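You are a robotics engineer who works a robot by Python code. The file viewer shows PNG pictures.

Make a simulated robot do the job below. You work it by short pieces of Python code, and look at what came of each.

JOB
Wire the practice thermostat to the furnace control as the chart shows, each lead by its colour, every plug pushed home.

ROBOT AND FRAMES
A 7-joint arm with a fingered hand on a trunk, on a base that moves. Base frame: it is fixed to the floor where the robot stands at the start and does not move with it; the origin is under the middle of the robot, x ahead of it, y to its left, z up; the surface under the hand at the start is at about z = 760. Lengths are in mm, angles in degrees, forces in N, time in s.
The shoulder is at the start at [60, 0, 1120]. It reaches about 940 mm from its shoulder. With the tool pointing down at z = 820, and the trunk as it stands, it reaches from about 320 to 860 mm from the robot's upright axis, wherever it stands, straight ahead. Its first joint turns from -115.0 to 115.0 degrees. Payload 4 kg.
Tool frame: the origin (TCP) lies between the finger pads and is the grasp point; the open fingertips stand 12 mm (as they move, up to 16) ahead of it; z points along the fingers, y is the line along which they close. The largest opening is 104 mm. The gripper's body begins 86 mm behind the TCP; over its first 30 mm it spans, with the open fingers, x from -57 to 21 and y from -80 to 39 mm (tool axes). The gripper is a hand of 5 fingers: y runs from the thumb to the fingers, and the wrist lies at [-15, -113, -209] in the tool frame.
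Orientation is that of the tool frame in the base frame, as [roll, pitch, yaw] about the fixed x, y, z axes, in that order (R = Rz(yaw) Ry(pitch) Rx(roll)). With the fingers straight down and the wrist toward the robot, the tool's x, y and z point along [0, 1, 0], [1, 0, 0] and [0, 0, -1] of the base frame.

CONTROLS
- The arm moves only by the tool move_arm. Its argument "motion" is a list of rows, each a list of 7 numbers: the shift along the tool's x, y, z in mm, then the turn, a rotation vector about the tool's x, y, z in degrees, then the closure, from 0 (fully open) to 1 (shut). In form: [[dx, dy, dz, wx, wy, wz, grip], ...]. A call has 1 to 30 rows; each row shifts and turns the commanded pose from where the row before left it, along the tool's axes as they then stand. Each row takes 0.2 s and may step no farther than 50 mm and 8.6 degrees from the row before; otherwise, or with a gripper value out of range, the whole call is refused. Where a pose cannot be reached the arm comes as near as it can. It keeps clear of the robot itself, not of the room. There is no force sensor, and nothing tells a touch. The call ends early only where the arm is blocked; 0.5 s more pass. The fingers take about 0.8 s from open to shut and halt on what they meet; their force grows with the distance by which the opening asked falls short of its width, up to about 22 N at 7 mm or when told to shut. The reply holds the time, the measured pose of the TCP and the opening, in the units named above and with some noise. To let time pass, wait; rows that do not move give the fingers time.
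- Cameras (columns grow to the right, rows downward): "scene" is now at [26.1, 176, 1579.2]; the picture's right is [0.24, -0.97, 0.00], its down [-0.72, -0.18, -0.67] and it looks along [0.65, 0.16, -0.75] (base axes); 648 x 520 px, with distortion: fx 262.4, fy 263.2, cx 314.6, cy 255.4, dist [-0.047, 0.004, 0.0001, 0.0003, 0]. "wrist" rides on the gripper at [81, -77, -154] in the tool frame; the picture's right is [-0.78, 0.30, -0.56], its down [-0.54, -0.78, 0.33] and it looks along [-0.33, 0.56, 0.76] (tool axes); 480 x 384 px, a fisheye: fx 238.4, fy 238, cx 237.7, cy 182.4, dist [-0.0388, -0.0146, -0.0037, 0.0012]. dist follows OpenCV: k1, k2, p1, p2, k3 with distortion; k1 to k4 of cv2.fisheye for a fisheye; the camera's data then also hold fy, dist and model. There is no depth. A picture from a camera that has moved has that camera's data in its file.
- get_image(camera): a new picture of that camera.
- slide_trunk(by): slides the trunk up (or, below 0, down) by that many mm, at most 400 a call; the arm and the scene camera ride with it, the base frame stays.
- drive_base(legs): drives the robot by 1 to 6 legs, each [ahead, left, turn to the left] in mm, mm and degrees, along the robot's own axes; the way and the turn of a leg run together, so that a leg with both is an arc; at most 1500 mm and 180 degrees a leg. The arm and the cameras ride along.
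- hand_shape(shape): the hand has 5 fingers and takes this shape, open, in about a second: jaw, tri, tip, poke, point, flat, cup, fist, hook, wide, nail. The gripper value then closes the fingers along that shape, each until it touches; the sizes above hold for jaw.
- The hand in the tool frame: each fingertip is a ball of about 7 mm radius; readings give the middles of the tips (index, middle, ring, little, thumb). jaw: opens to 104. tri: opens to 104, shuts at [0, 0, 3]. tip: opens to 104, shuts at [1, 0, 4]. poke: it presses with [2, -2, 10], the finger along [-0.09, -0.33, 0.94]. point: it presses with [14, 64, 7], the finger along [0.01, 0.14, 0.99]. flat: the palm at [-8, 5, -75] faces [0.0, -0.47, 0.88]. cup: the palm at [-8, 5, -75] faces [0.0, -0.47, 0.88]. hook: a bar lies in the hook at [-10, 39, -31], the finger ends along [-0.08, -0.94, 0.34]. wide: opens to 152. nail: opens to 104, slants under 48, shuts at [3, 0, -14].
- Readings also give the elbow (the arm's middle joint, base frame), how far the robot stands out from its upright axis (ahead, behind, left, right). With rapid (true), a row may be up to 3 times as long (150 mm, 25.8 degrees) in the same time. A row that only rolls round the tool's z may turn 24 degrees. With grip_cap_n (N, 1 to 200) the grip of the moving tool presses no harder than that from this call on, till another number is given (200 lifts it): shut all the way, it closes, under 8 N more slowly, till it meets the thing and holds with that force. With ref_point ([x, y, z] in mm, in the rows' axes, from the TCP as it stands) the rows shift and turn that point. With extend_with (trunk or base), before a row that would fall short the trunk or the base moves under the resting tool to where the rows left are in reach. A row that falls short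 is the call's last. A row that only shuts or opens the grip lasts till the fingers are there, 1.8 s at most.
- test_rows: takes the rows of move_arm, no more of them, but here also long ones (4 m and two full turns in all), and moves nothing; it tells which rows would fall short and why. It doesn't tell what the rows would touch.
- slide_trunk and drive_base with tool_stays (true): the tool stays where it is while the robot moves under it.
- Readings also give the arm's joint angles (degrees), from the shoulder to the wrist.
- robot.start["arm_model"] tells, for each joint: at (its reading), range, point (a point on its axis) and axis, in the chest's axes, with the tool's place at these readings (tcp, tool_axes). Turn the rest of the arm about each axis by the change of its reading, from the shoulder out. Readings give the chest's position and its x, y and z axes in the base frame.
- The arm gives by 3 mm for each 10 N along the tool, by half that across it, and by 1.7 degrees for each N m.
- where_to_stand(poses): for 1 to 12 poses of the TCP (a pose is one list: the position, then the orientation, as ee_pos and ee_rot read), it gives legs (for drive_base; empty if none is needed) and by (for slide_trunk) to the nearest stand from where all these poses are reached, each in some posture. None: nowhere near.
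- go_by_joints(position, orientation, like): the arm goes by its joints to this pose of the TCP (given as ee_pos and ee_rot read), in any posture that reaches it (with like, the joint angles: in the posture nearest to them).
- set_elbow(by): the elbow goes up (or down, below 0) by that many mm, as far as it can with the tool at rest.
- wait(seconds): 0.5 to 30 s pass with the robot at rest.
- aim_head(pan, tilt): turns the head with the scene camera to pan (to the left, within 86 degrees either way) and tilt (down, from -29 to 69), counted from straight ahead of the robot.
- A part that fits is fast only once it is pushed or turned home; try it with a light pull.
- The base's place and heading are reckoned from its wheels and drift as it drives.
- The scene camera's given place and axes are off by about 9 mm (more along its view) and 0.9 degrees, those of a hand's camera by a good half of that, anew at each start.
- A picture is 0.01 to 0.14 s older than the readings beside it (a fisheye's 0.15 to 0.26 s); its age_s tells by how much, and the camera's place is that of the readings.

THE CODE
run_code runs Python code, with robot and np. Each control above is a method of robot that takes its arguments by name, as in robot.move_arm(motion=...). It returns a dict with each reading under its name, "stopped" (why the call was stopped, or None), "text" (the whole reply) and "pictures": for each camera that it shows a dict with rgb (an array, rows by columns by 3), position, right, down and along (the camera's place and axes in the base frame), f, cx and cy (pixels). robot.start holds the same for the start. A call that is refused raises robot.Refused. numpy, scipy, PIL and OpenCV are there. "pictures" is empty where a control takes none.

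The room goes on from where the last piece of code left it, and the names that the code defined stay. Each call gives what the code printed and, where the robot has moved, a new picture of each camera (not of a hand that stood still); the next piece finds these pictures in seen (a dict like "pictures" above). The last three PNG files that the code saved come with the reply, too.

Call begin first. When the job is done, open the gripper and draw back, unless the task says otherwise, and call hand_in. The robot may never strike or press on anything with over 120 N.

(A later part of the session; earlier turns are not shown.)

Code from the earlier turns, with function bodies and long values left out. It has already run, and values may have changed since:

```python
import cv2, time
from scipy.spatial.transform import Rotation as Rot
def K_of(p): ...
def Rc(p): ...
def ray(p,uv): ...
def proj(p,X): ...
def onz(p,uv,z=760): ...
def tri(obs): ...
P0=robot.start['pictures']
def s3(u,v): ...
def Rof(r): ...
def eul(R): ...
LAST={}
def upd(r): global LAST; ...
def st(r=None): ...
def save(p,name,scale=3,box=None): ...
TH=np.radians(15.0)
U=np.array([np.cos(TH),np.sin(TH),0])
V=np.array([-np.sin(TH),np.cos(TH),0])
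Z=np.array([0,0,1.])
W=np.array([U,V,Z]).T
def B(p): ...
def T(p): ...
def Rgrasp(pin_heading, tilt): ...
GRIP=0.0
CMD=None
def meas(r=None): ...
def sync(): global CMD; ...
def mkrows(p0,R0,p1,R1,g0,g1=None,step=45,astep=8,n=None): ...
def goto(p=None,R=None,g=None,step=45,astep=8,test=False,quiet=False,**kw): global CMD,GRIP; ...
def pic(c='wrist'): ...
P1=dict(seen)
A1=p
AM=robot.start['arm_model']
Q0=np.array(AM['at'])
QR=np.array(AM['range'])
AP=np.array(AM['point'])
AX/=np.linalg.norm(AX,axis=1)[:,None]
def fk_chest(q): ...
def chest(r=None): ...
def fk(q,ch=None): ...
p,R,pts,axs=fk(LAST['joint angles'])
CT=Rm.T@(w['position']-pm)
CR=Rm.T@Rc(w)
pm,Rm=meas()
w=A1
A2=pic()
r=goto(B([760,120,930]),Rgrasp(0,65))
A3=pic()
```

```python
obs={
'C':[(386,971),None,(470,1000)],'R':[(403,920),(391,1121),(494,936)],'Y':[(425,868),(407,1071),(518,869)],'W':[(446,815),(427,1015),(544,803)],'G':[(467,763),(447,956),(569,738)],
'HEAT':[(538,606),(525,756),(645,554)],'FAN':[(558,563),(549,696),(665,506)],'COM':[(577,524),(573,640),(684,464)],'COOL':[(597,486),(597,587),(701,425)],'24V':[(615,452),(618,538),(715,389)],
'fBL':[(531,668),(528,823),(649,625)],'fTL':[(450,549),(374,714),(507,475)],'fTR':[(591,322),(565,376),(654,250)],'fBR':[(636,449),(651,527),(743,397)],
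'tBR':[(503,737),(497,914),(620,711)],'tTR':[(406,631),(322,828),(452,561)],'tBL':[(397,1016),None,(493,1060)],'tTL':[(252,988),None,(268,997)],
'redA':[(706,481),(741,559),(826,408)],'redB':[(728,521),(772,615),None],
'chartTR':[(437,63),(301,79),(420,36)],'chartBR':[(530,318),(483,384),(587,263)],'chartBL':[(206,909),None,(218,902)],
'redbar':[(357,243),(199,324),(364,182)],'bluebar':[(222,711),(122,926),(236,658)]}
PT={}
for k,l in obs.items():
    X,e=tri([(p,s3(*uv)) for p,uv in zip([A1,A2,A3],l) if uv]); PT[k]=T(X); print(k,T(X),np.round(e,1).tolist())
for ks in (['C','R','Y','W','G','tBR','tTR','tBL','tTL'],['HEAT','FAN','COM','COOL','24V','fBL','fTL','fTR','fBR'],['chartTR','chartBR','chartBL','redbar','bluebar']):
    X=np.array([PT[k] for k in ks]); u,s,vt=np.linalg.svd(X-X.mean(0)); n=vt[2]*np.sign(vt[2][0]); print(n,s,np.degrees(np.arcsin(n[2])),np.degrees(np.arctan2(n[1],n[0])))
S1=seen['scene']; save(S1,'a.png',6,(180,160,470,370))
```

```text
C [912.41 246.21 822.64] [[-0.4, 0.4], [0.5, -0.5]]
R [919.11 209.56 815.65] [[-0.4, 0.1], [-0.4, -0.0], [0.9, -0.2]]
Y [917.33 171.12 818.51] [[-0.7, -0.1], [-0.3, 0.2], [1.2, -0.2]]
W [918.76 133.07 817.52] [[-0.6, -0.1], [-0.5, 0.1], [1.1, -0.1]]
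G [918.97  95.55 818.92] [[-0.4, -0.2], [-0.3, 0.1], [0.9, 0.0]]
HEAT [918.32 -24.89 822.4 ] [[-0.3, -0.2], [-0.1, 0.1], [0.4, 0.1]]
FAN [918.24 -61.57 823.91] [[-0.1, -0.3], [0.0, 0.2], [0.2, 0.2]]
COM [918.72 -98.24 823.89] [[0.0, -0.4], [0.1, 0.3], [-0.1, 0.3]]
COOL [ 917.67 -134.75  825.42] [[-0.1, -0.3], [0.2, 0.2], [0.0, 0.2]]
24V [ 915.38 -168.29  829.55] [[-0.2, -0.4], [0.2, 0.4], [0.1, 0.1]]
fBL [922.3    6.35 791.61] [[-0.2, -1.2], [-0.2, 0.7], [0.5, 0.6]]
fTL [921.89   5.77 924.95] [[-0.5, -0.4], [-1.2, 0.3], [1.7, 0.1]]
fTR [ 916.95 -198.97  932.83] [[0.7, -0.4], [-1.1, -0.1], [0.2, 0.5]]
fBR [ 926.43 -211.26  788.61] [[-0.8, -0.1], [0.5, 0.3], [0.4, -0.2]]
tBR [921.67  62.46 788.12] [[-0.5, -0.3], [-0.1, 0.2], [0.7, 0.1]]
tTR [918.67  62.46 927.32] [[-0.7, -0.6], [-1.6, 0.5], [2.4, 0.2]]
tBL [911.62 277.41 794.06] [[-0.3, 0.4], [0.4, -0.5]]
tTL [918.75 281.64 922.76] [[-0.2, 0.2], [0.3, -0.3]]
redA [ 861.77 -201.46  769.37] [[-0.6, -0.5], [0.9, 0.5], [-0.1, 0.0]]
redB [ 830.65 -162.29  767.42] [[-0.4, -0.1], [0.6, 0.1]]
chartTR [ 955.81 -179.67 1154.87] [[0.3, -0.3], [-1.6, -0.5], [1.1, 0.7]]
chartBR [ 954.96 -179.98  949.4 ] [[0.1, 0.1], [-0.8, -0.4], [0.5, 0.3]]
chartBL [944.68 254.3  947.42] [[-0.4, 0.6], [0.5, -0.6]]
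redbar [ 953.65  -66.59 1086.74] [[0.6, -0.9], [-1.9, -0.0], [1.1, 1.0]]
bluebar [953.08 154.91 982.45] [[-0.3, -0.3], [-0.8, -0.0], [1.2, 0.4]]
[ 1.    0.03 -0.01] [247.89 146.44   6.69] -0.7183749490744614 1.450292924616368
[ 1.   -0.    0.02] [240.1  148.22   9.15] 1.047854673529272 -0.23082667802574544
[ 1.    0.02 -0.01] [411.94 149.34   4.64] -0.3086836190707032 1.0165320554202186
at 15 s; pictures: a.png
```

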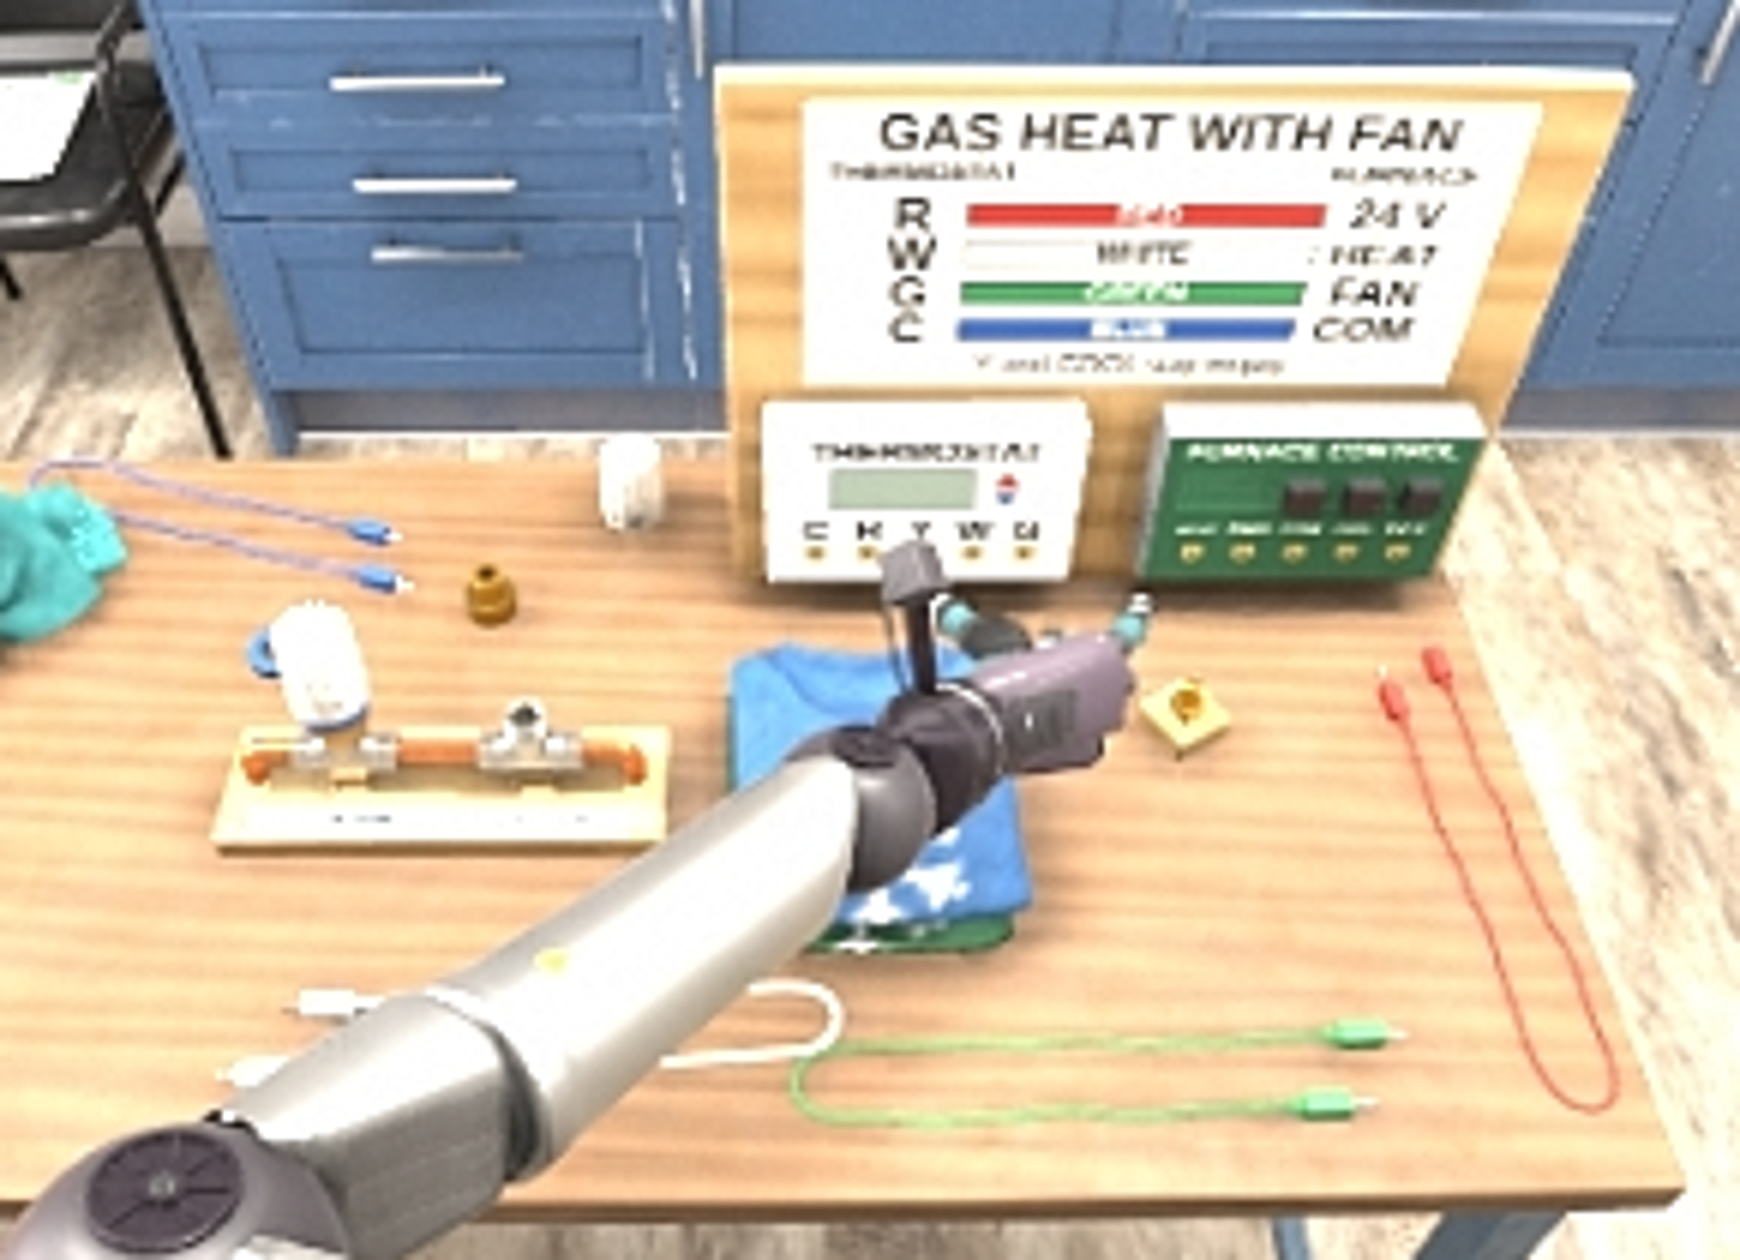

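```python
L=[]
for i in range(8):
    r=robot.get_image(camera='wrist'); p=r['pictures']['wrist']
    print(r.get('time_s'),r.get('ee_pos'),r.get('ee_rot'),p['position'],np.array(p['along']).round(4).tolist(),p['age_s']); L.append(p['rgb'].astype(float))
print(r.keys()); print(np.std(L,axis=0).mean())
for i in range(3):
    r=robot.wait(seconds=0.5); print(r['ee_pos'],r['ee_rot'],r['joint angles'],r['chest position'],r['robot x, y, heading'])
```

```text
None None None [ 579.4  357.8 1068.9] [0.6749, -0.3946, -0.6236] 0.22
None None None [ 579.4  357.8 1068.9] [0.6749, -0.3946, -0.6236] 0.193
None None None [ 579.4  357.8 1068.9] [0.6749, -0.3946, -0.6236] 0.19
None None None [ 579.4  357.9 1068.9] [0.6749, -0.3946, -0.6236] 0.187
None None None [ 579.4  357.9 1068.9] [0.6749, -0.3946, -0.6236] 0.217
None None None [ 579.4  357.9 1068.9] [0.6749, -0.3946, -0.6236] 0.213
None None None [ 579.4  357.9 1068.9] [0.6748, -0.3946, -0.6236] 0.207
None None None [ 579.4  357.9 1068.8] [0.6748, -0.3946, -0.6236] 0.204
dict_keys(['stopped', 'text', 'taken', 'pictures'])
4.882570586036771
[701.6, 310.7, 930.8] [-179.6, -65.1, 14.6] [-69.0, 89.6, -69.5, 106.2, 4.9, 2.2, 166.0] [88.9, 131.8, 1120.9] [87.4, 126.1, 15.7]
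[701.6, 310.7, 930.8] [-179.6, -65.1, 14.6] [-69.0, 89.6, -69.5, 106.2, 4.9, 2.2, 166.0] [88.9, 131.8, 1120.9] [87.4, 126.1, 15.7]
[701.6, 310.7, 930.8] [-179.6, -65.1, 14.6] [-69.0, 89.6, -69.5, 106.2, 4.9, 2.2, 166.0] [88.9, 131.8, 1120.9] [87.4, 126.1, 15.7]
at 19 s; pictures: scene, wrist
```

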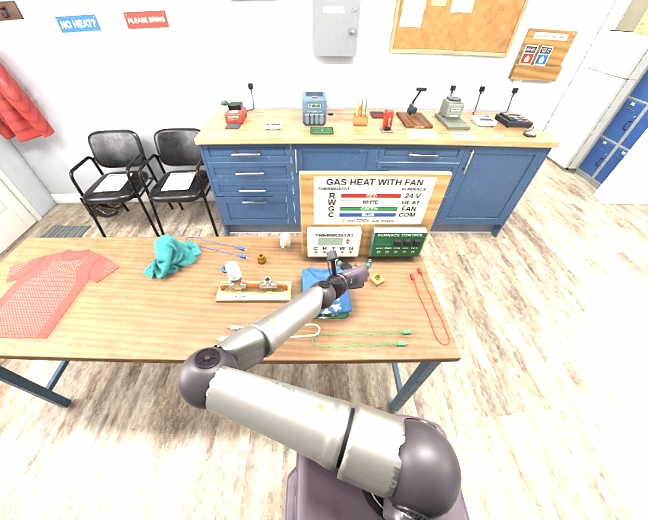

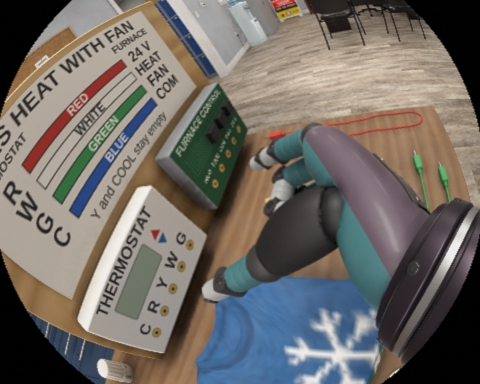

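```python
from scipy.optimize import least_squares
def ik(p,R,q0,ch=None,wq=0.02,mid=None):
    ch=ch or chest(); q=np.array(q0,float); lo=QR[:,0]+3; hi=QR[:,1]-3; q=np.clip(q,lo,hi)
    for it in range(80):
        pp,RR,pts,axs=fk(q,ch)
        e=np.r_[p-pp,200*Rot.from_matrix(R@RR.T).as_rotvec()]
        if np.linalg.norm(e)<0.2: break
        J=np.r_[np.cross(axs,pp-pts).T,200*axs.T]
        free=np.ones(7)
        for _ in range(3):
            Jf=J*free
            dq=np.degrees(Jf.T@np.linalg.solve(Jf@Jf.T+25*np.eye(6),e))
            bad=((q<=lo)&(dq<0))|((q>=hi)&(dq>0))
            if not bad.any(): break
            free[bad]=0
        m=np.abs(dq).max()
        if m>20: dq*=20/m
        q=np.clip(q+dq,lo,hi)
    return q,np.linalg.norm(e)
def chest_at(u,v,hd=0,z=1120):
    return B([u,v,z]),Rot.from_euler('z',np.degrees(TH)+hd,degrees=True).as_matrix()
def sols(p,R,ch=None,n=40,seed=0):
    rs=np.random.RandomState(seed); out=[]
    for i in range(n):
        q,e=ik(p,R,rs.uniform(QR[:,0]*.7,QR[:,1]*.8),ch)
        if e<1:
            pts=fk(q,ch)[2]; out.append((np.min(np.minimum(q-QR[:,0],QR[:,1]-q)),q,T(pts[3])))
    out.sort(key=lambda a:-a[0]); return out
print(T(chest()[0]))
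for name,p,hd,ch in [('insC',[890,247,820],0,chest_at(200,100)),('ins24',[890,-175,820],0,chest_at(200,100)),('red',[830,-162,767],0,chest_at(200,100)),('green',[600,-60,767],-90,chest_at(200,100)),('white',[600,540,767],90,chest_at(200,100)),('blue',[950,600,767],-105,chest_at(300,600))]:
    print(name)
    for m,q,el in sols(B(p),Rgrasp(hd,35),ch,25)[:6]: print('  ',round(m),q.round(0),el.round(0))
```

```text
[ 119.98  104.3  1120.9 ]
insC
   53 [-26.  70.   4.  68. 111. -57.  -3.] [ 555.  240. 1241.]
   52 [-19.  71.  14.  68. 102. -63.  -2.] [ 570.  208. 1236.]
   51 [-18.  71.  16.  68. 100. -64.  -1.] [ 573.  202. 1234.]
   50 [-62.  99. -78.  68.  47.  48. 118.] [ 421.  404. 1067.]
   42 [ -9.  75.  33.  68.  86. -73.  -1.] [ 593.  152. 1211.]
   37 [-34.  70. -12.  68. 127. -50.  -9.] [ 531.  285. 1238.]
ins24
   73 [-10.  77. -45.  79.  72.   2.  40.] [ 594.  157. 1202.]
   73 [ 28.  67.  16.  79.  68. -36.  -5.] [ 542.  -54. 1258.]
   73 [  1.  69. -26.  79.  87. -11.   9.] [ 586.   93. 1245.]
   73 [ 30.  67.  18.  79.  67. -37.  -6.] [ 539.  -62. 1256.]
   73 [ 32.  68.  22.  79.  65. -39.  -8.] [ 534.  -74. 1252.]
   73 [ 30.  67.  20.  79.  67. -38.  -7.] [ 537.  -66. 1255.]
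red
   63 [ -6.  75. -34.  89.  36. -13.  70.] [ 595.  134. 1210.]
   63 [ -5.  75. -33.  89.  38. -14.  68.] [ 595.  130. 1213.]
   63 [ 34.  71.  21.  89.  50. -44.  10.] [ 533.  -87. 1236.]
   63 [ 12.  69.  -9.  89.  53. -27.  32.] [ 578.   31. 1249.]
   63 [ 42.  75.  32.  89.  47. -50.   2.] [ 509. -128. 1213.]
   63 [ 40.  73.  29.  89.  48. -49.   4.] [ 515. -118. 1220.]
green
   37 [  19.   70.   20.   90.  -51.   77. -135.] [ 571.   -8. 1239.]
   32 [  11.   68.   10.   90.  -42.   72. -140.] [ 578.   34. 1250.]
   32 [  10.   68.    9.   90.  -41.   71. -140.] [ 578.   40. 1251.]
   29 [ 29.  75.  34.  90. 118. -86.  52.] [ 555.  -66. 1210.]
   27 [  30.   76.   36.   90.  -64.   88. -128.] [ 552.  -74. 1204.]
   27 [ 31.  76.  36.  90. 116. -88.  52.] [ 552.  -75. 1203.]
white
   48 [ -9.  86.  52. 104.  23. -58. -17.] [ 604.  155. 1142.]
   48 [-11.  85.  50. 104.  24. -57. -14.] [ 601.  163. 1153.]
   48 [-12.  83.  48. 104.  24. -56. -11.] [ 598.  173. 1164.]
   48 [-29.  70.  28. 104.  25. -48.  12.] [ 547.  257. 1239.]
   48 [-32.  69.  25. 104.  25. -46.  16.] [ 535.  271. 1248.]
   48 [-16.  79.  44. 104.  25. -54.  -6.] [ 590.  191. 1184.]
blue
at 19 s; pictures: none, as the robot has not moved
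```

```python
r=goto(B([640,100,1100]),Rgrasp(0,45))
r=upd(robot.drive_base(legs=[[80,-40,0]])); sync(); st()
pt=B([720,20,1080]); Rt=Rgrasp(0,35)
q,e=ik(pt,Rt,[10,60,10,80,85,-45,0]); print(q,e)
r=upd(robot.go_by_joints(position=pt.tolist(),orientation=eul(Rt).tolist(),like=q.tolist())); print(r['text']); sync()
```

```text
at [ 638.33   99.99 1099.9 ] err [-1.67 -0.01 -0.1 ] aerr [ 0.21 -0.3   0.11] w 97.6 q [-87.9, 42.4, -88.8, 122.0, -9.5, 22.6, 127.7]
{'time_s': 24.4, 'ee_pos': [678.6, 243.3, 1100.3], 'ee_rot': [-179.8, -45.2, 14.7], 'width': 97.6, 'joint angles': [-87.8, 42.3, -88.7, 121.9, -9.5, 22.8, 127.6], 'elbow': [178.5, 357.5, 1377.9], 'robot x, y, heading': [175.7, 111.6, 15.5], 'chest position': [175.8, 112.8, 1120.9]}
[  7.9   11.67  21.34 118.4  110.33 -52.03 -18.11] 0.19531407675688667
time_s: 28.6
ee_pos: [690.0, 205.3, 1078.6]
ee_rot: [179.7, -35.0, 15.2]
width: 97.6
shape: tip
fingertips: [[0.2, 58.1, 2.2], [-9.4, -3.8, -47.3], [-25.2, -7.4, -54.7], [-36.3, -9.1, -62.4], [0.4, -60.0, 2.6]]
joint angles: [4.7, 11.0, 17.5, 118.6, 111.0, -51.1, -18.9]
elbow: [300.4, 142.0, 1463.5]
trunk travel left (down, up): [-700.0, 290.0]
robot x, y, heading: [176.0, 111.5, 15.5]
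stands out: [535.0, 276.0, 276.0, 276.0]
chest position: [175.4, 111.7, 1120.3]
chest axes: [[0.963, 0.2694, -0.001], [-0.2694, 0.963, -0.0007], [0.0008, 0.0009, 1.0]]
head pan, tilt: [0.1, 44.9]
at 29 s; pictures: scene, wrist
```

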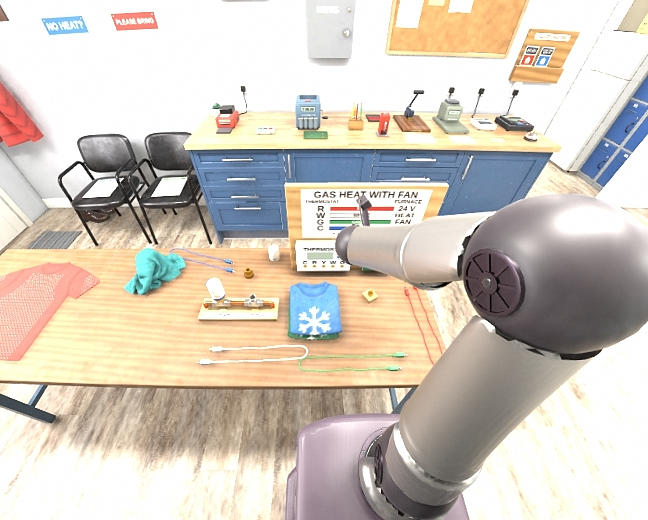

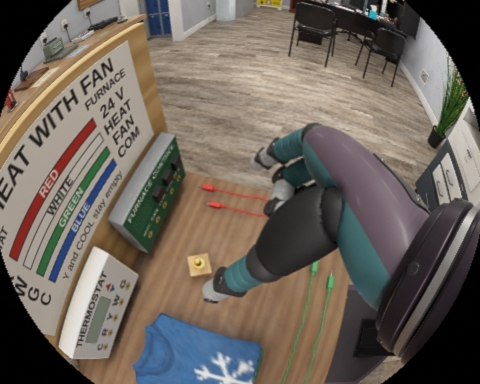

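```python
def Rw(axis,deg): return Rot.from_rotvec(np.array(axis,float)*np.radians(deg)).as_matrix()
def Rg(hd,tilt,roll=0):
    d=B([np.cos(np.radians(hd)),np.sin(np.radians(hd)),0])
    return Rw(d,roll)@Rgrasp(hd,tilt)
def shot(n=4,c='wrist'):
    ps=[pic(c) for i in range(n)]
    p=dict(ps[-1]); p['img']=np.mean([q['rgb'].astype(np.float32) for q in ps],axis=0); p['rgb']=np.clip(p['img']+.5,0,255).astype(np.uint8)
    p['ee']=meas(); p['cmd']=CMD; p['q']=LAST['joint angles']; p['tips']=LAST['fingertips']; p['w']=LAST['width']
    return p
def settle(t=0.5): upd(robot.wait(seconds=t))
CAL=[]
views=[([800,20,930],0,35,0),([820,-90,880],0,55,0),([800,-150,900],20,60,0),([810,-100,900],-20,60,0),([800,-90,900],0,70,25),([820,-60,900],0,60,-25),([820,130,900],0,60,-25),([810,170,900],0,70,20),([820,160,880],20,50,0),([810,150,900],-20,60,0),([740,40,950],0,80,0)]
for p,hd,t,ro in views:
    R=Rg(hd,t,ro); P=B(p)
    print(p,'cam',T(P+R@CT).round(),'wrist',T(P+R@np.array([-15,-113,-209])).round())
    r=goto(P,R,g=1.0)
    if r['stopped']: break
    settle(); CAL.append(shot())
im=np.zeros((384*3,480*4,3),np.uint8)
for i,p in enumerate(CAL): im[i//4*384:i//4*384+384,i%4*480:i%4*480+480]=p['rgb']
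save(im,'a.png',1)
print(LAST['fingertips'],LAST['width'])
```

```text
[800, 20, 930] cam [ 779.   97. 1103.] wrist [ 668.  133. 1093.]
at [799.24  22.82 931.1 ] err [-0.76  2.82  1.1 ] aerr [ 0.33 -0.1   0.13] w 17.4 q [2.6, 40.9, 14.9, 107.3, 89.2, -50.0, 4.6]
[820, -90, 880] cam [ 741.  -13. 1035.] wrist [640.  23. 988.]
at [819.01 -91.18 879.8 ] err [-0.99 -1.18 -0.2 ] aerr [0.29 0.1  0.11] w 0.0 q [11.9, 54.4, 5.9, 109.6, 42.8, -52.8, 50.9]
[800, -150, 900] cam [ 687. -110. 1048.] wrist [ 584. -108.  992.]
at [ 800.27 -149.52  900.2 ] err [0.27 0.48 0.2 ] aerr [ 0.32  0.01 -0.18] w 0.0 q [32.3, 53.1, 4.6, 112.6, -7.3, -51.6, 69.2]
[810, -100, 900] cam [ 749.    4. 1048.] wrist [672.  71. 992.]
at [810.86 -98.42 900.9 ] err [0.86 1.58 0.9 ] aerr [ 0.12  0.17 -0.11] w 0.0 q [7.9, 55.7, 10.4, 103.9, 68.5, -64.9, 46.2]
[800, -90, 900] cam [ 683.  -75. 1050.] wrist [ 598.  -12. 1000.]
at [798.83 -89.61 900.3 ] err [-1.17  0.39  0.3 ] aerr [ 0.34  0.05 -0.03] w 0.0 q [26.4, 51.8, 14.9, 116.9, 22.1, -51.5, 82.6]
[820, -60, 900] cam [ 728.   72. 1002.] wrist [632.  81. 935.]
at [820.09 -58.55 902.  ] err [0.09 1.45 2.  ] aerr [0.14 0.24 0.11] w 0.0 q [-0.1, 62.3, 2.5, 107.6, 49.0, -78.5, 43.0]
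[820, 130, 900] cam [ 728.  262. 1002.] wrist [632. 271. 935.]
at [820.81 131.54 902.1 ] err [0.81 1.54 2.1 ] aerr [0.2  0.04 0.03] w 0.0 q [-16.8, 65.9, 14.6, 97.0, 68.5, -89.7, 31.0]
[810, 170, 900] cam [ 693.  198. 1048.] wrist [608. 257. 993.]
at [811.01 171.44 901.9 ] err [1.01 1.44 1.9 ] aerr [ 0.32  0.12 -0.1 ] w 0.0 q [-5.4, 58.7, 27.8, 106.5, 61.5, -72.6, 65.7]
[820, 160, 880] cam [ 732.  210. 1042.] wrist [ 622.  208. 1003.]
at [821.05 160.26 881.7 ] err [1.05 0.26 1.7 ] aerr [ 0.34  0.01 -0.02] w 0.0 q [-4.1, 54.3, 20.1, 108.9, 53.6, -58.4, 34.9]
[810, 150, 900] cam [ 749.  254. 1048.] wrist [672. 321. 992.]
at [811.14 149.14 902.2 ] err [ 1.14 -0.86  2.2 ] aerr [ 0.34  0.19 -0.07] w 0.0 q [-14.2, 63.4, 24.1, 88.3, 89.1, -86.6, 39.5]
[740, 40, 950] cam [ 603.  117. 1057.] wrist [532. 153. 972.]
at [742.44  40.73 950.9 ] err [2.44 0.73 0.9 ] aerr [ 0.43 -0.01 -0.14] w 0.0 q [-8.3, 55.0, 9.3, 125.0, 52.2, -87.7, 79.5]
[[2.1, 0.3, 3.1], [-9.1, -3.2, -58.0], [-24.6, -3.9, -65.3], [-37.8, -5.3, -71.0], [-4.2, -5.5, 1.7]] 0.0
at 55 s; pictures: scene, wrist, a.png
```

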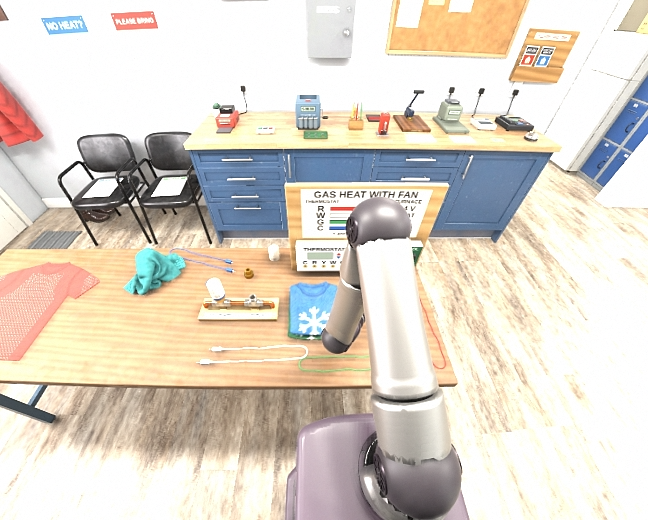

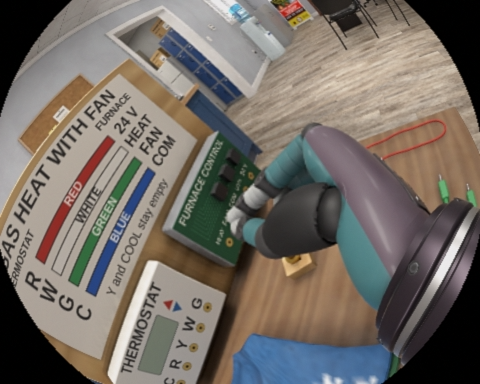

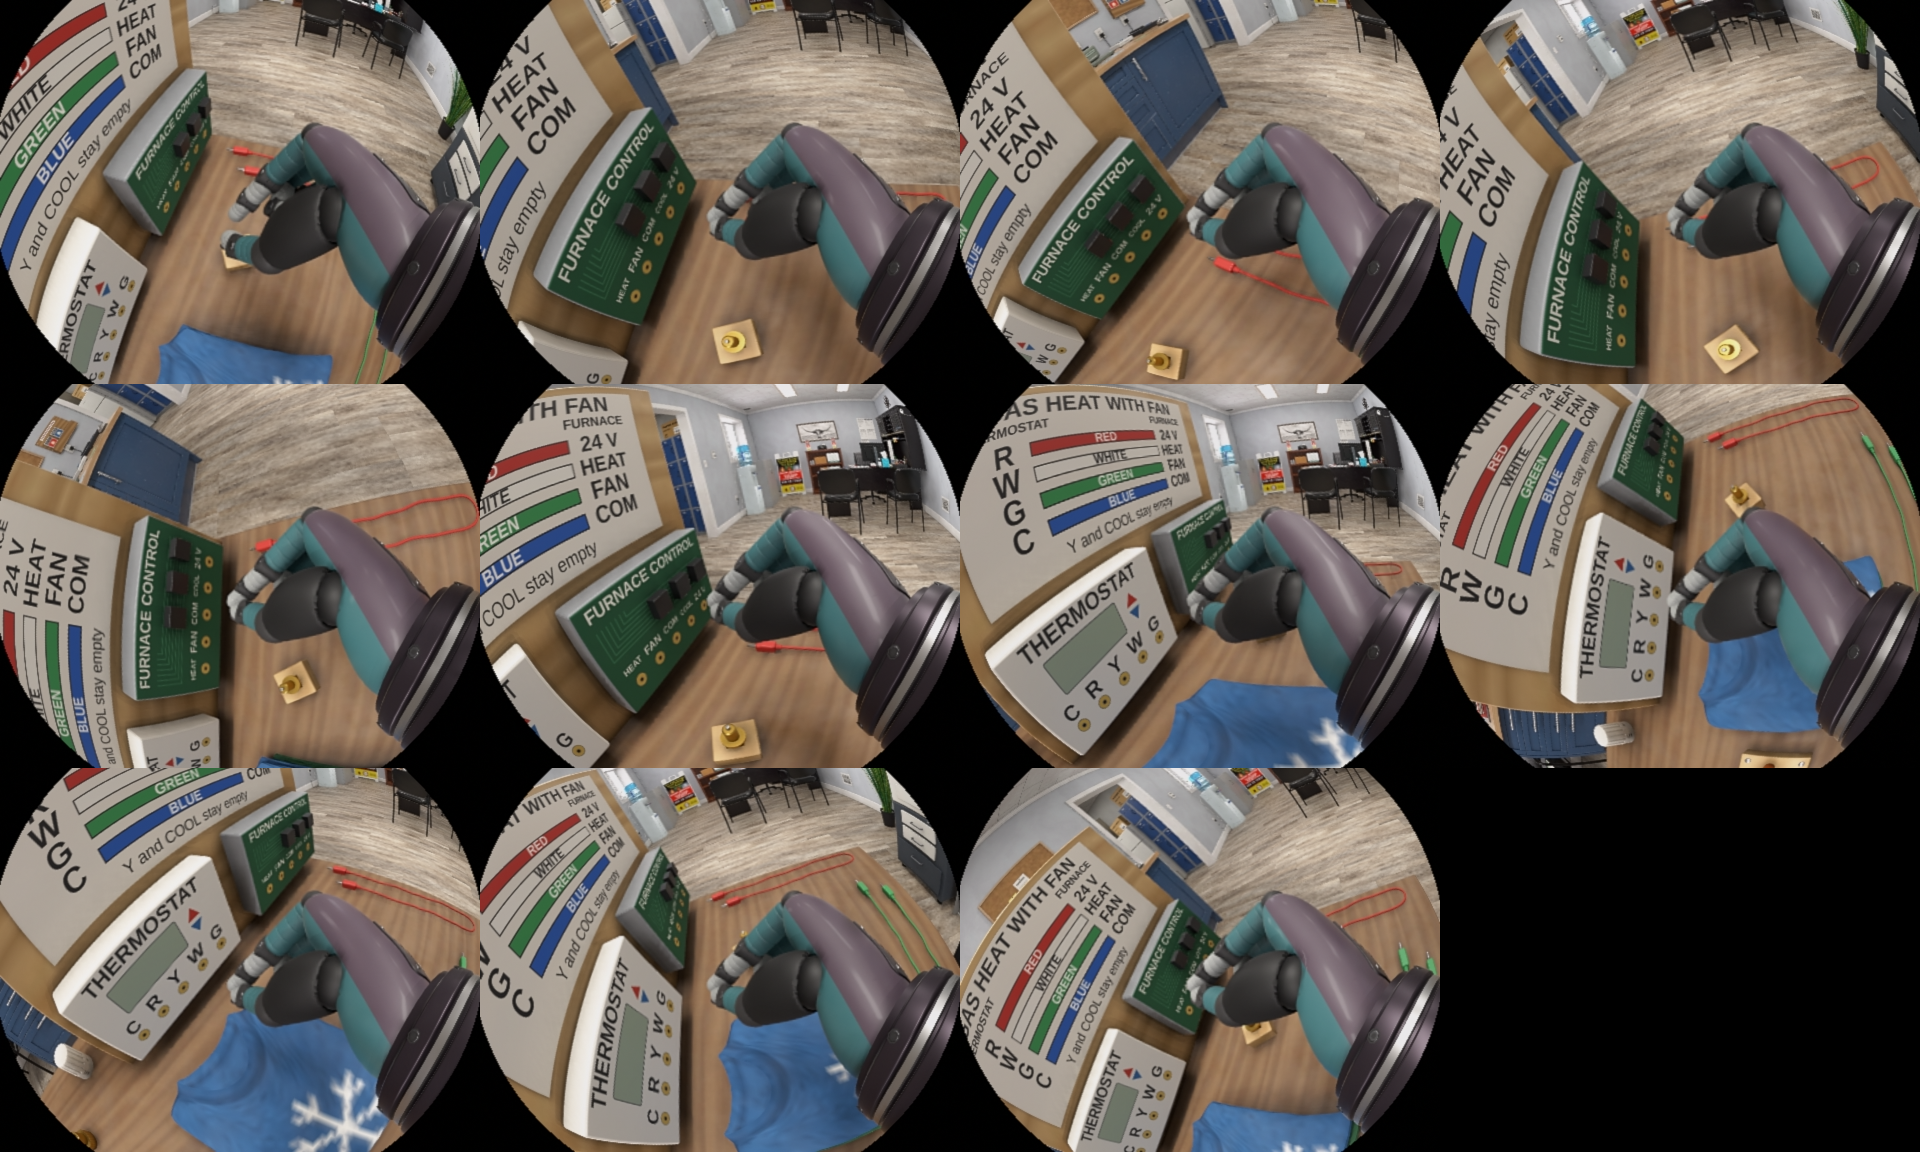

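```python
HM=np.ones((384,480),np.uint8)
cv2.fillPoly(HM,[np.array([(303,118),(335,122),(385,160),(432,205),(455,195),(480,205),(480,384),(395,384),(372,335),(370,300),(335,262),(300,275),(250,275),(215,255),(216,205),(245,170)])],0)
yy,xx=np.mgrid[:384,:480]; HM[np.hypot(xx-237.7,yy-182.4)>238]=0
def rect(p,u0,v0,v1,z0,z1,res=0.5,mask=None,key='img'):
    vs=np.arange(v0,v1,-res); zs=np.arange(z0,z1,-res); vv,zz=np.meshgrid(vs,zs)
    X=np.stack([np.full_like(vv,u0,dtype=float),vv,zz],-1).reshape(-1,3)@W.T
    uv=proj(p,X).reshape(*vv.shape,2).astype(np.float32)
    im=cv2.remap(p[key].astype(np.float32),uv[...,0],uv[...,1],cv2.INTER_CUBIC)
    m=cv2.remap(HM if mask is None else mask,uv[...,0],uv[...,1],cv2.INTER_NEAREST)
    return im,m
ims=[rect(p,918,300,-230,945,775,1.0) for p in CAL]
out=np.zeros((170*4,530*3,3))
for i,(im,m) in enumerate(ims): out[i//3*170:i//3*170+170,i%3*530:i%3*530+530]=im*m[...,None]
save(np.clip(out,0,255).astype(np.uint8),'a.png',1.2)
for p in CAL:
    pm,Rm=p['ee']; pc,Rcm=p['cmd']
    print(Rm.T@(p['position']-pm),np.degrees(Rot.from_matrix(CR.T@Rm.T@Rc(p)).as_rotvec()),'|',Rcm.T@(p['position']-pc),np.degrees(Rot.from_matrix(CR.T@Rcm.T@Rc(p)).as_rotvec()))
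```

```text
[  82.94  -76.2  -153.98] [0.19 0.22 0.17] | [  82.88  -78.05 -155.85] [-0.09 -0.02  0.17]
[  82.38  -78.35 -153.86] [0.2  0.32 0.05] | [  81.44  -75.95 -154.97] [-0.02  0.16  0.11]
[  81.68  -75.46 -154.67] [-0.    0.11  0.16] | [  82.42  -75.59 -154.45] [-0.16  0.15  0.49]
[  81.24  -76.71 -153.32] [ 0.26 -0.03  0.07] | [  82.98  -78.51 -153.07] [ 0.16  0.14 -0.  ]
[  82.73  -77.22 -152.93] [ 0.16 -0.02  0.05] | [  83.6   -76.72 -154.15] [-0.2   0.16  0.18]
[  82.08  -76.53 -156.05] [0.15 0.17 0.09] | [  84.69  -76.39 -157.15] [-0.12  0.14  0.02]
[  82.03  -75.69 -152.28] [ 0.02 -0.03 -0.04] | [  83.4   -75.96 -153.47] [-0.23 -0.    0.02]
[  82.61  -76.19 -154.94] [ 0.1   0.04 -0.09] | [  84.61  -78.16 -154.18] [0.05 0.33 0.2 ]
[  81.23  -76.1  -153.65] [ 0.22  0.08 -0.12] | [  83.34  -75.01 -154.42] [-0.04 -0.02  0.07]
[  82.04  -76.26 -153.53] [0.14 0.15 0.04] | [  85.42  -75.61 -153.25] [-0.07  0.34  0.06]
[  80.77  -75.76 -154.54] [ 0.18  0.07 -0.02] | [  82.41  -76.14 -152.27] [0.07 0.23 0.46]
at 55 s; pictures: a.png
```

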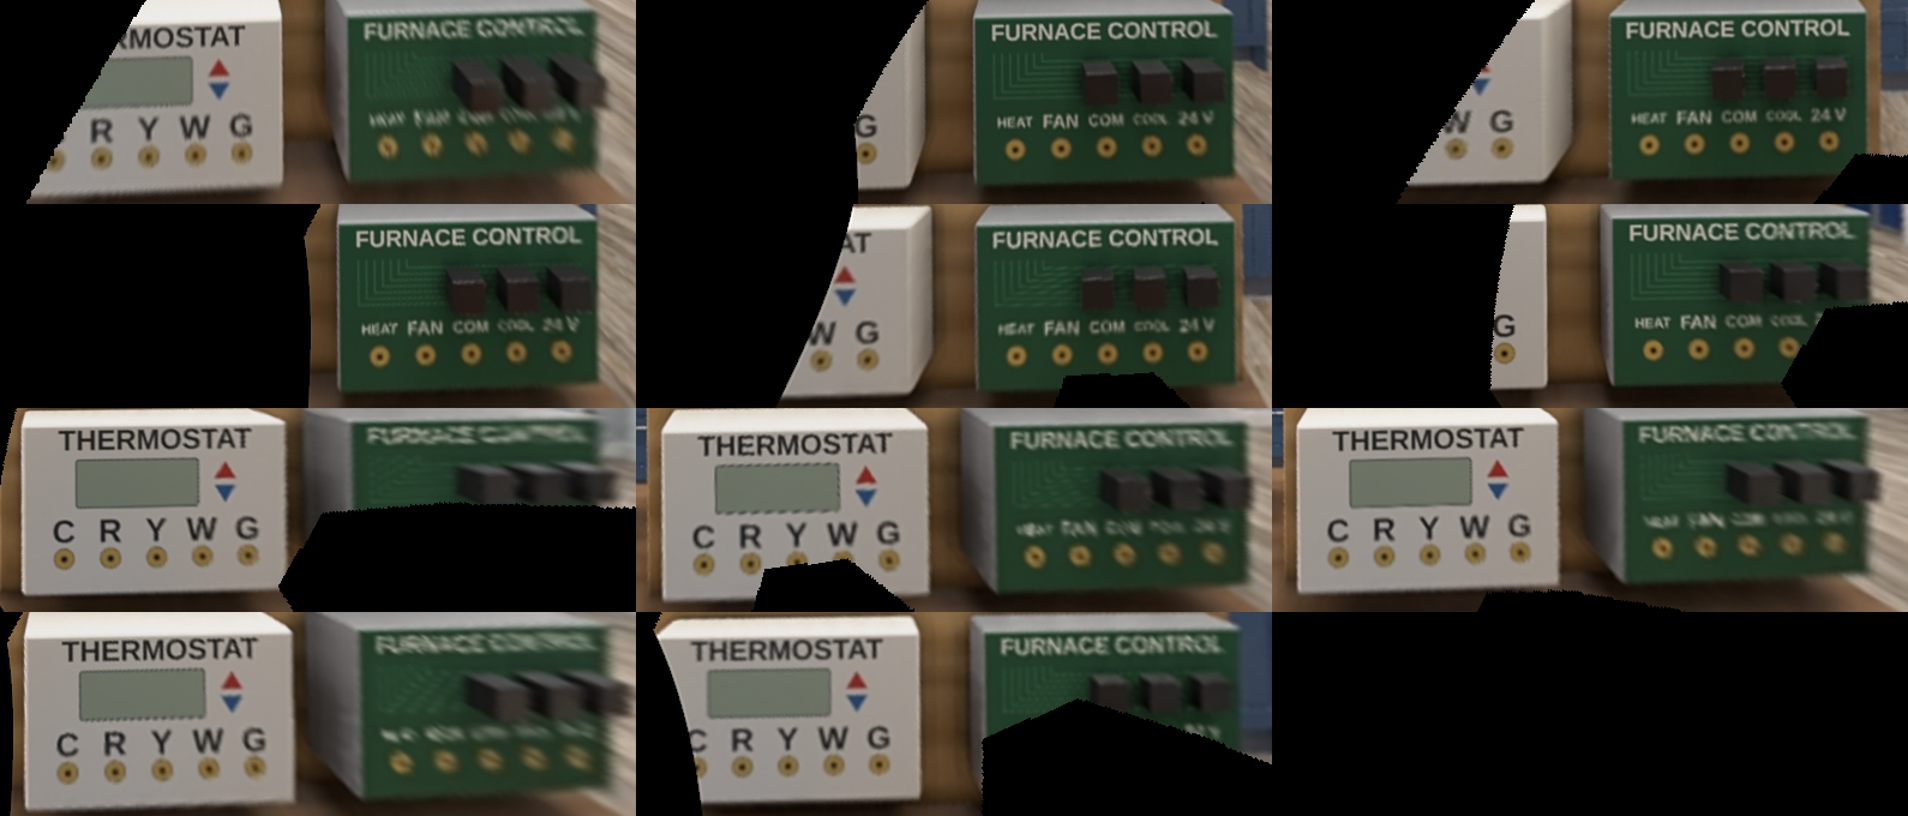

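```python
def gray(p):
    if 'g' not in p: p['g']=(p['img']@np.array([.45,.4,.15])).astype(np.float32)
    return p['g']
def patch(p,X,hv,hz,res=0.5,mask=None):
    gray(p)
    return rect(p,X[0],X[1]+hv,X[1]-hv-res/2,X[2]+hz,X[2]-hz-res/2,res,mask,'g')
def pixscale(p,X):
    a=proj(p,[B(X),B(X+np.array([0,1,0])),B(X+np.array([0,0,1]))]); s=np.linalg.svd(np.array([a[1]-a[0],a[2]-a[0]]))[1]; return s[1]
def match(tpl,p,X,hv,hz,sr,res=0.5,mask=None):
    im,m=patch(p,X,hv+sr,hz+sr,res,mask)
    if m.mean()<0.6: return None
    c=cv2.matchTemplate(im,tpl,cv2.TM_CCOEFF_NORMED); j,i=np.unravel_index(c.argmax(),c.shape)
    if not(0<i<c.shape[1]-1 and 0<j<c.shape[0]-1): return None
    if m[j:j+tpl.shape[0],i:i+tpl.shape[1]].min()==0: return None
    di=(c[j,i-1]-c[j,i+1])/(2*(c[j,i-1]-2*c[j,i]+c[j,i+1])); dj=(c[j-1,i]-c[j+1,i])/(2*(c[j-1,i]-2*c[j,i]+c[j+1,i]))
    Y=X+np.array([0,sr-(i+di)*res,sr-(j+dj)*res])
    return proj(p,B(Y))[0],c[j,i]
# features, from the montage (1.2 px/mm)
def mont(x,y,i): return np.array([918,300-(x/1.2-530*(i%3)),945-(y/1.2-170*(i//3))])
FE=[]
for n,(x,y) in zip(['C','R','Y','W','G'],[(1338,558),(1384,556),(1430,555),(1475,553),(1520,552)]): FE.append(dict(n=n,X=mont(x,y,8),h=(11,11),ref=8))
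for n,(x,y) in zip(['HEAT','FAN','COM','COOL','24V'],[(1015,150),(1061,148),(1107,148),(1152,147),(1197,145)]): FE.append(dict(n=n,X=mont(x,y,1),h=(11,11),ref=1))
for x,y in [(1338,530),(1384,529),(1430,528),(1475,526),(1520,525),(1350,441),(1390,440),(1430,439),(1470,438),(1505,438),(1497,481),(1353,463),(1353,504),(1470,461),(1470,502)]: FE.append(dict(n='t',X=mont(x,y,8),h=(13,13),ref=8))
for x,y in [(1010,33),(1045,32),(1085,31),(1125,30),(1160,30),(1197,29),(1015,123),(1061,122)]: FE.append(dict(n='f',X=mont(x,y,1),h=(16,11),ref=1))
out=[]
for i in (10,6): out.append(rect(CAL[i],953,270,-200,1170,935,1.0)[0])
save(np.clip(np.vstack(out),0,255).astype(np.uint8),'a.png',2)
```

```text
at 55 s; pictures: a.png
```

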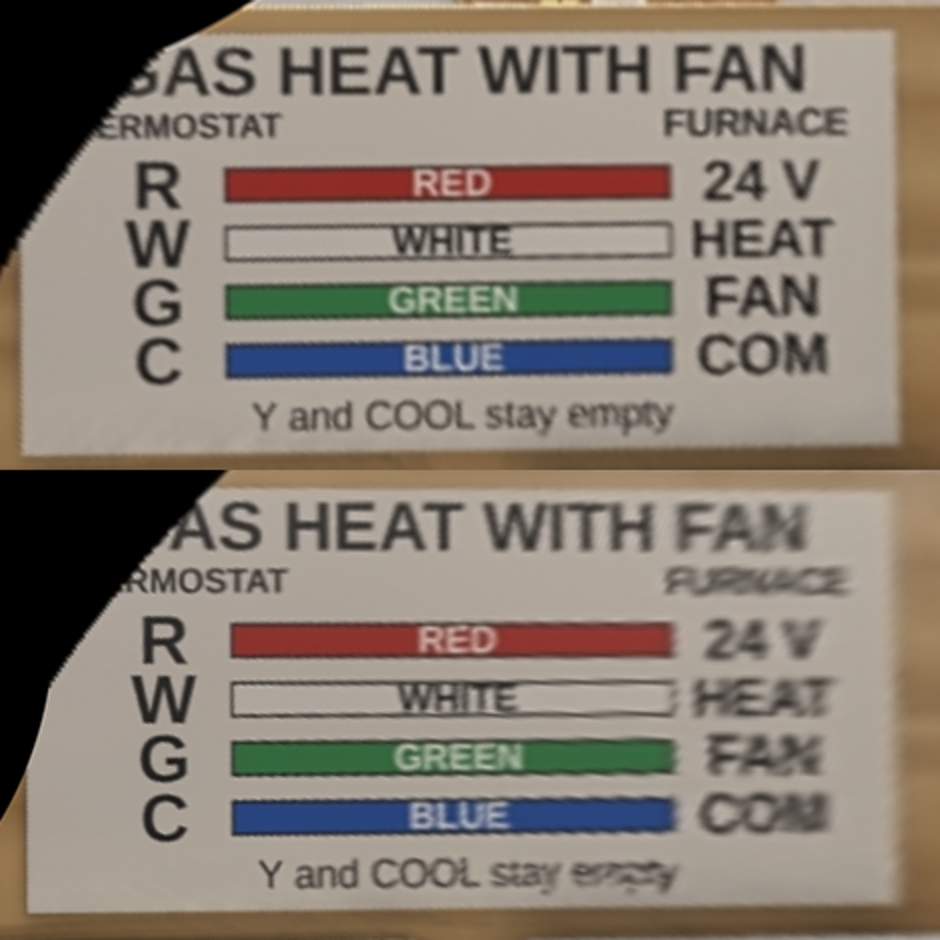

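```python
for x,y in [(157,186),(157,244),(157,303),(157,361),(452,183),(452,241),(452,300),(452,357),(735,182),(800,181),(725,239),(795,238),(730,298),(795,297),(722,356),(800,355),(265,416),(320,416),(415,415),(520,415),(620,414),(300,72),(400,72),(510,70),(620,70),(720,69),(780,68),(240,126),(700,124),(800,123),(228,358),(670,356)]:
    FE.append(dict(n='c',X=np.array([953,270-x/2,1170-y/2]),h=(16,14),ref=10))
def corr(p,d):
    q=dict(p); R=Rc(p); q['position']=p['position']+R@d[:3]; R2=R@Rot.from_rotvec(np.radians(d[3:6])).as_matrix()
    q['right'],q['down'],q['along']=R2.T; return q
for p in CAL: gray(p)
def collect(views,sr):
    OB=[]
    for k,f in enumerate(FE):
        tpl,m=patch(views[f['ref']],f['X'],*f['h']); f['tpl']=tpl
        for i,p in enumerate(views):
            if pixscale(p,f['X'])<0.3: continue
            m=match(tpl,p,f['X'],*f['h'],sr)
            if m and m[1]>0.75: OB.append((k,i,*m[0],m[1]))
    return np.array(OB)
from scipy.sparse import lil_matrix
def BA(OB,views,X0,sp=0.7,sa=0.12):
    nv=len(views); nf=len(X0)
    ki=OB[:,0].astype(int); vi=OB[:,1].astype(int)
    def f(x):
        m=x[:6]; dv=x[6:6+6*nv].reshape(nv,6); X=x[6+6*nv:].reshape(nf,3)@W.T
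        res=np.zeros((len(OB),2))
        for i in range(nv):
            s=vi==i
            res[s]=proj(corr(corr(views[i],m),dv[i]),X[ki[s]])-OB[s,2:4]
        return np.r_[res.ravel()/0.2,(dv/np.array([sp]*3+[sa]*3)).ravel(),m/np.array([8]*3+[1]*3),(x[6+6*nv:]-X0.ravel())/100]
    x0=np.r_[np.zeros(6+6*nv),X0.ravel()]
    s=least_squares(f,x0,loss='soft_l1',f_scale=2,max_nfev=25,x_scale='jac')
    x=s.x; res=s.fun[:2*len(OB)].reshape(-1,2)*.2
    cov=np.linalg.inv(s.jac.T@s.jac)
    return x[:6],x[6:6+6*nv].reshape(nv,6),x[6+6*nv:].reshape(nf,3),res,np.sqrt(np.diag(cov))[:6]
t0=time.time()
OB=collect(CAL,10); print(len(OB),np.bincount(OB[:,1].astype(int)))
MNT,DV,XX,res,sd=BA(OB,CAL,np.array([f['X'] for f in FE]))
print(MNT,sd,np.median(np.abs(res)),np.sqrt((res**2).mean())); print(DV); print(XX[:10]); print(time.time()-t0)
```

```text
364 [33 20 23 20 26 29 44 39 35 39 56]
[-1.12  6.73  7.49 -0.27  0.03  0.35] [0.85 0.8  0.98 0.1  0.11 0.11] 0.02442074488524071 0.415870196200547
[[-0.34  0.52  0.5  -0.07 -0.06 -0.08]
 [-0.22 -0.73  0.3   0.01 -0.04  0.02]
 [-0.06  0.51  0.    0.05  0.02 -0.12]
 [ 0.27 -0.34 -0.69 -0.    0.09 -0.03]
 [ 0.08 -0.13 -0.3  -0.    0.03  0.06]
 [-0.52  0.72  1.43  0.02  0.03 -0.06]
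 [ 0.39 -0.41 -0.27  0.07  0.09 -0.01]
 [ 0.28  0.15  0.72 -0.03 -0.05  0.03]
 [ 0.49 -0.43 -0.64 -0.06  0.03  0.05]
 [ 0.15  0.67 -0.61  0.04 -0.05  0.1 ]
 [-0.59 -0.42 -0.04 -0.03 -0.07  0.03]]
[[ 908.79  245.78  824.52]
 [ 909.31  209.77  825.  ]
 [ 909.77  173.4   824.71]
 [ 910.22  137.65  825.22]
 [ 910.64  101.58  825.1 ]
 [ 912.21  -14.07  824.33]
 [ 912.73  -50.26  824.93]
 [ 913.14  -86.67  824.06]
 [ 913.51 -122.48  824.09]
 [ 913.83 -158.46  824.97]]
20.777597904205322
at 55 s; pictures: none, as the robot has not moved
```

```python
Xb=XX@W.T
TH=np.radians(15.71)
U=np.array([np.cos(TH),np.sin(TH),0]); V=np.array([-np.sin(TH),np.cos(TH),0]); W=np.array([U,V,Z]).T
XX=Xb@W
views=[corr(corr(p,MNT),d) for p,d in zip(CAL,DV)]
for k,f in enumerate(FE): f['X']=XX[k].copy()
# centre the socket features on their rings, with a drawn template
gx,gy=np.meshgrid(np.arange(-11,11.1,.5),np.arange(-11,11.1,.5)); rr=np.hypot(gx,gy)
for k in range(10):
    f=FE[k]; ds=[]
    for i,p in enumerate(views):
        if pixscale(p,f['X'])<0.55: continue
        im,m=rect(p,f['X'][0],f['X'][1]+11,f['X'][1]-11.2,f['X'][2]+11,f['X'][2]-11.2,.5)
        if m.min()==0: continue
        y=im[...,0]-im[...,2]; y=y-np.median(y[(rr>9.5)]); w_=np.clip(y-0.35*y.max(),0,None)*(rr<10); w_=np.minimum(w_,0.3*y.max())
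        ds.append([(w_*gx).sum()/w_.sum(),(w_*gy).sum()/w_.sum()])
    d=np.mean(ds,0); f['X']=f['X']-np.array([0,d[0],d[1]]); print(f['n'],len(ds),d,np.std(ds,0))
OB=collect(views,3); print(len(OB))
MNT,DV,XX,res,sd=BA(OB,CAL,np.array([f['X'] for f in FE]))
print(MNT,sd,np.median(np.abs(res)),np.sqrt((res**2).mean())); print(XX[:10]); print(XX[10:25,0],XX[25:33,0],XX[33:,0])
views=[corr(corr(p,MNT),d) for p,d in zip(CAL,DV)]
for k,f in enumerate(FE): f['X']=XX[k].copy()
for k,f in enumerate(FE): f['tpl']=patch(views[f['ref']],f['X'],*f['h'])[0]
SOCK={f['n']:f['X'].copy() for f in FE[:10]}
o=np.vstack([rect(views[8],911.5,260,60,870,795,.15)[0],rect(views[1],911.5,0,-200,870,795,.15)[0]])
save(np.clip(o,0,255).astype(np.uint8),'a.png',1)
```

```text
C 3 [-0.09 -0.65] [0.06 0.06]
R 2 [-0.17 -0.18] [0.04 0.02]
Y 2 [-0.49 -0.54] [0.02 0.11]
W 1 [-0.29  0.05] [0. 0.]
numpy/_core/fromnumeric.py:3860: RuntimeWarning: Mean of empty slice.
  return _methods._mean(a, axis=axis, dtype=dtype,
numpy/_core/_methods.py:144: RuntimeWarning: invalid value encountered in scalar divide
  ret = ret.dtype.type(ret / rcount)
Traceback (most recent call last):
  File "code15", line 18, in <module>
    d=np.mean(ds,0); f['X']=f['X']-np.array([0,d[0],d[1]]); print(f['n'],len(ds),d,np.std(ds,0))
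                                               ~^^^
IndexError: invalid index to scalar variable.
at 55 s; pictures: none, as the robot has not moved
```

```python
for k in range(10):
    f=FE[k]; ds=[]
    for i,p in enumerate(views):
        if pixscale(p,f['X'])<0.42: continue
        im,m=rect(p,f['X'][0],f['X'][1]+11,f['X'][1]-11.2,f['X'][2]+11,f['X'][2]-11.2,.5)
        if m.min()==0: continue
        y=im[...,0]-im[...,2]; y=y-np.median(y[(rr>9.5)]); w_=np.clip(y-0.35*y.max(),0,None)*(rr<10); w_=np.minimum(w_,0.3*y.max())
        ds.append([(w_*gx).sum()/w_.sum(),(w_*gy).sum()/w_.sum()])
    d=np.mean(ds,0); f['X']=f['X']-np.array([0,d[0],d[1]]); print(f['n'],len(ds),d,np.std(ds,0))
OB=collect(views,3); print(len(OB))
MNT,DV,XX,res,sd=BA(OB,CAL,np.array([f['X'] for f in FE]))
print(MNT,sd,np.median(np.abs(res)),np.sqrt((res**2).mean())); print(XX[:10]); print(XX[10:25,0],XX[25:33,0],XX[33:,0])
views=[corr(corr(p,MNT),d) for p,d in zip(CAL,DV)]
for k,f in enumerate(FE): f['X']=XX[k].copy()
for k,f in enumerate(FE): f['tpl']=patch(views[f['ref']],f['X'],*f['h'])[0]
SOCK={f['n']:f['X'].copy() for f in FE[:10]}
o=np.vstack([rect(views[8],911.5,260,60,870,795,.15)[0],rect(views[1],911.5,0,-200,870,795,.15)[0]])
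save(np.clip(o,0,255).astype(np.uint8),'a.png',1)
```

```text
C 4 [-0.03 -0.02] [0.07 0.06]
R 4 [-0.   -0.02] [0.03 0.06]
Y 4 [ 0.02 -0.01] [0.04 0.09]
W 4 [ 0.07 -0.1 ] [0.06 0.08]
G 5 [-0.36 -0.22] [0.12 0.13]
HEAT 5 [-0.17 -0.87] [0.06 0.08]
FAN 5 [-0.36 -0.26] [0.05 0.11]
COM 5 [-0.67 -1.22] [0.05 0.07]
COOL 4 [-0.54 -1.41] [0.08 0.15]
24V 3 [-0.59 -0.69] [0.02 0.04]
380
[-0.1   1.56  1.56 -0.17  0.01  0.03] [1.44 1.01 1.56 0.13 0.14 0.13] 0.08083378857826062 0.22898693126958325
[[ 911.09  237.17  824.46]
 [ 911.25  200.48  824.65]
 [ 911.32  163.67  824.78]
 [ 910.82  127.36  825.38]
 [ 910.86   90.85  825.65]
 [ 911.27  -25.84  825.79]
 [ 911.69  -62.31  825.55]
 [ 911.7   -98.96  825.7 ]
 [ 911.71 -135.41  826.21]
 [ 911.6  -171.86  826.57]]
[911.68 911.57 911.66 911.67 911.19 912.72 912.89 912.42 912.34 912.12 911.94 912.48 911.93 912.09 911.9 ] [911.43 911.74 911.96 912.1  912.09 911.75 911.53 911.63] [955.64 950.05 946.28 947.69 946.25 946.33 946.46 945.46 946.05 945.86 946.04 945.96 946.   945.97 946.   946.02 947.6  946.62 945.93 945.36 945.67
 947.04 946.95 947.1  946.75 946.09 945.08 951.59 946.12 944.88 947.99 945.93]
at 55 s; pictures: a.png
```

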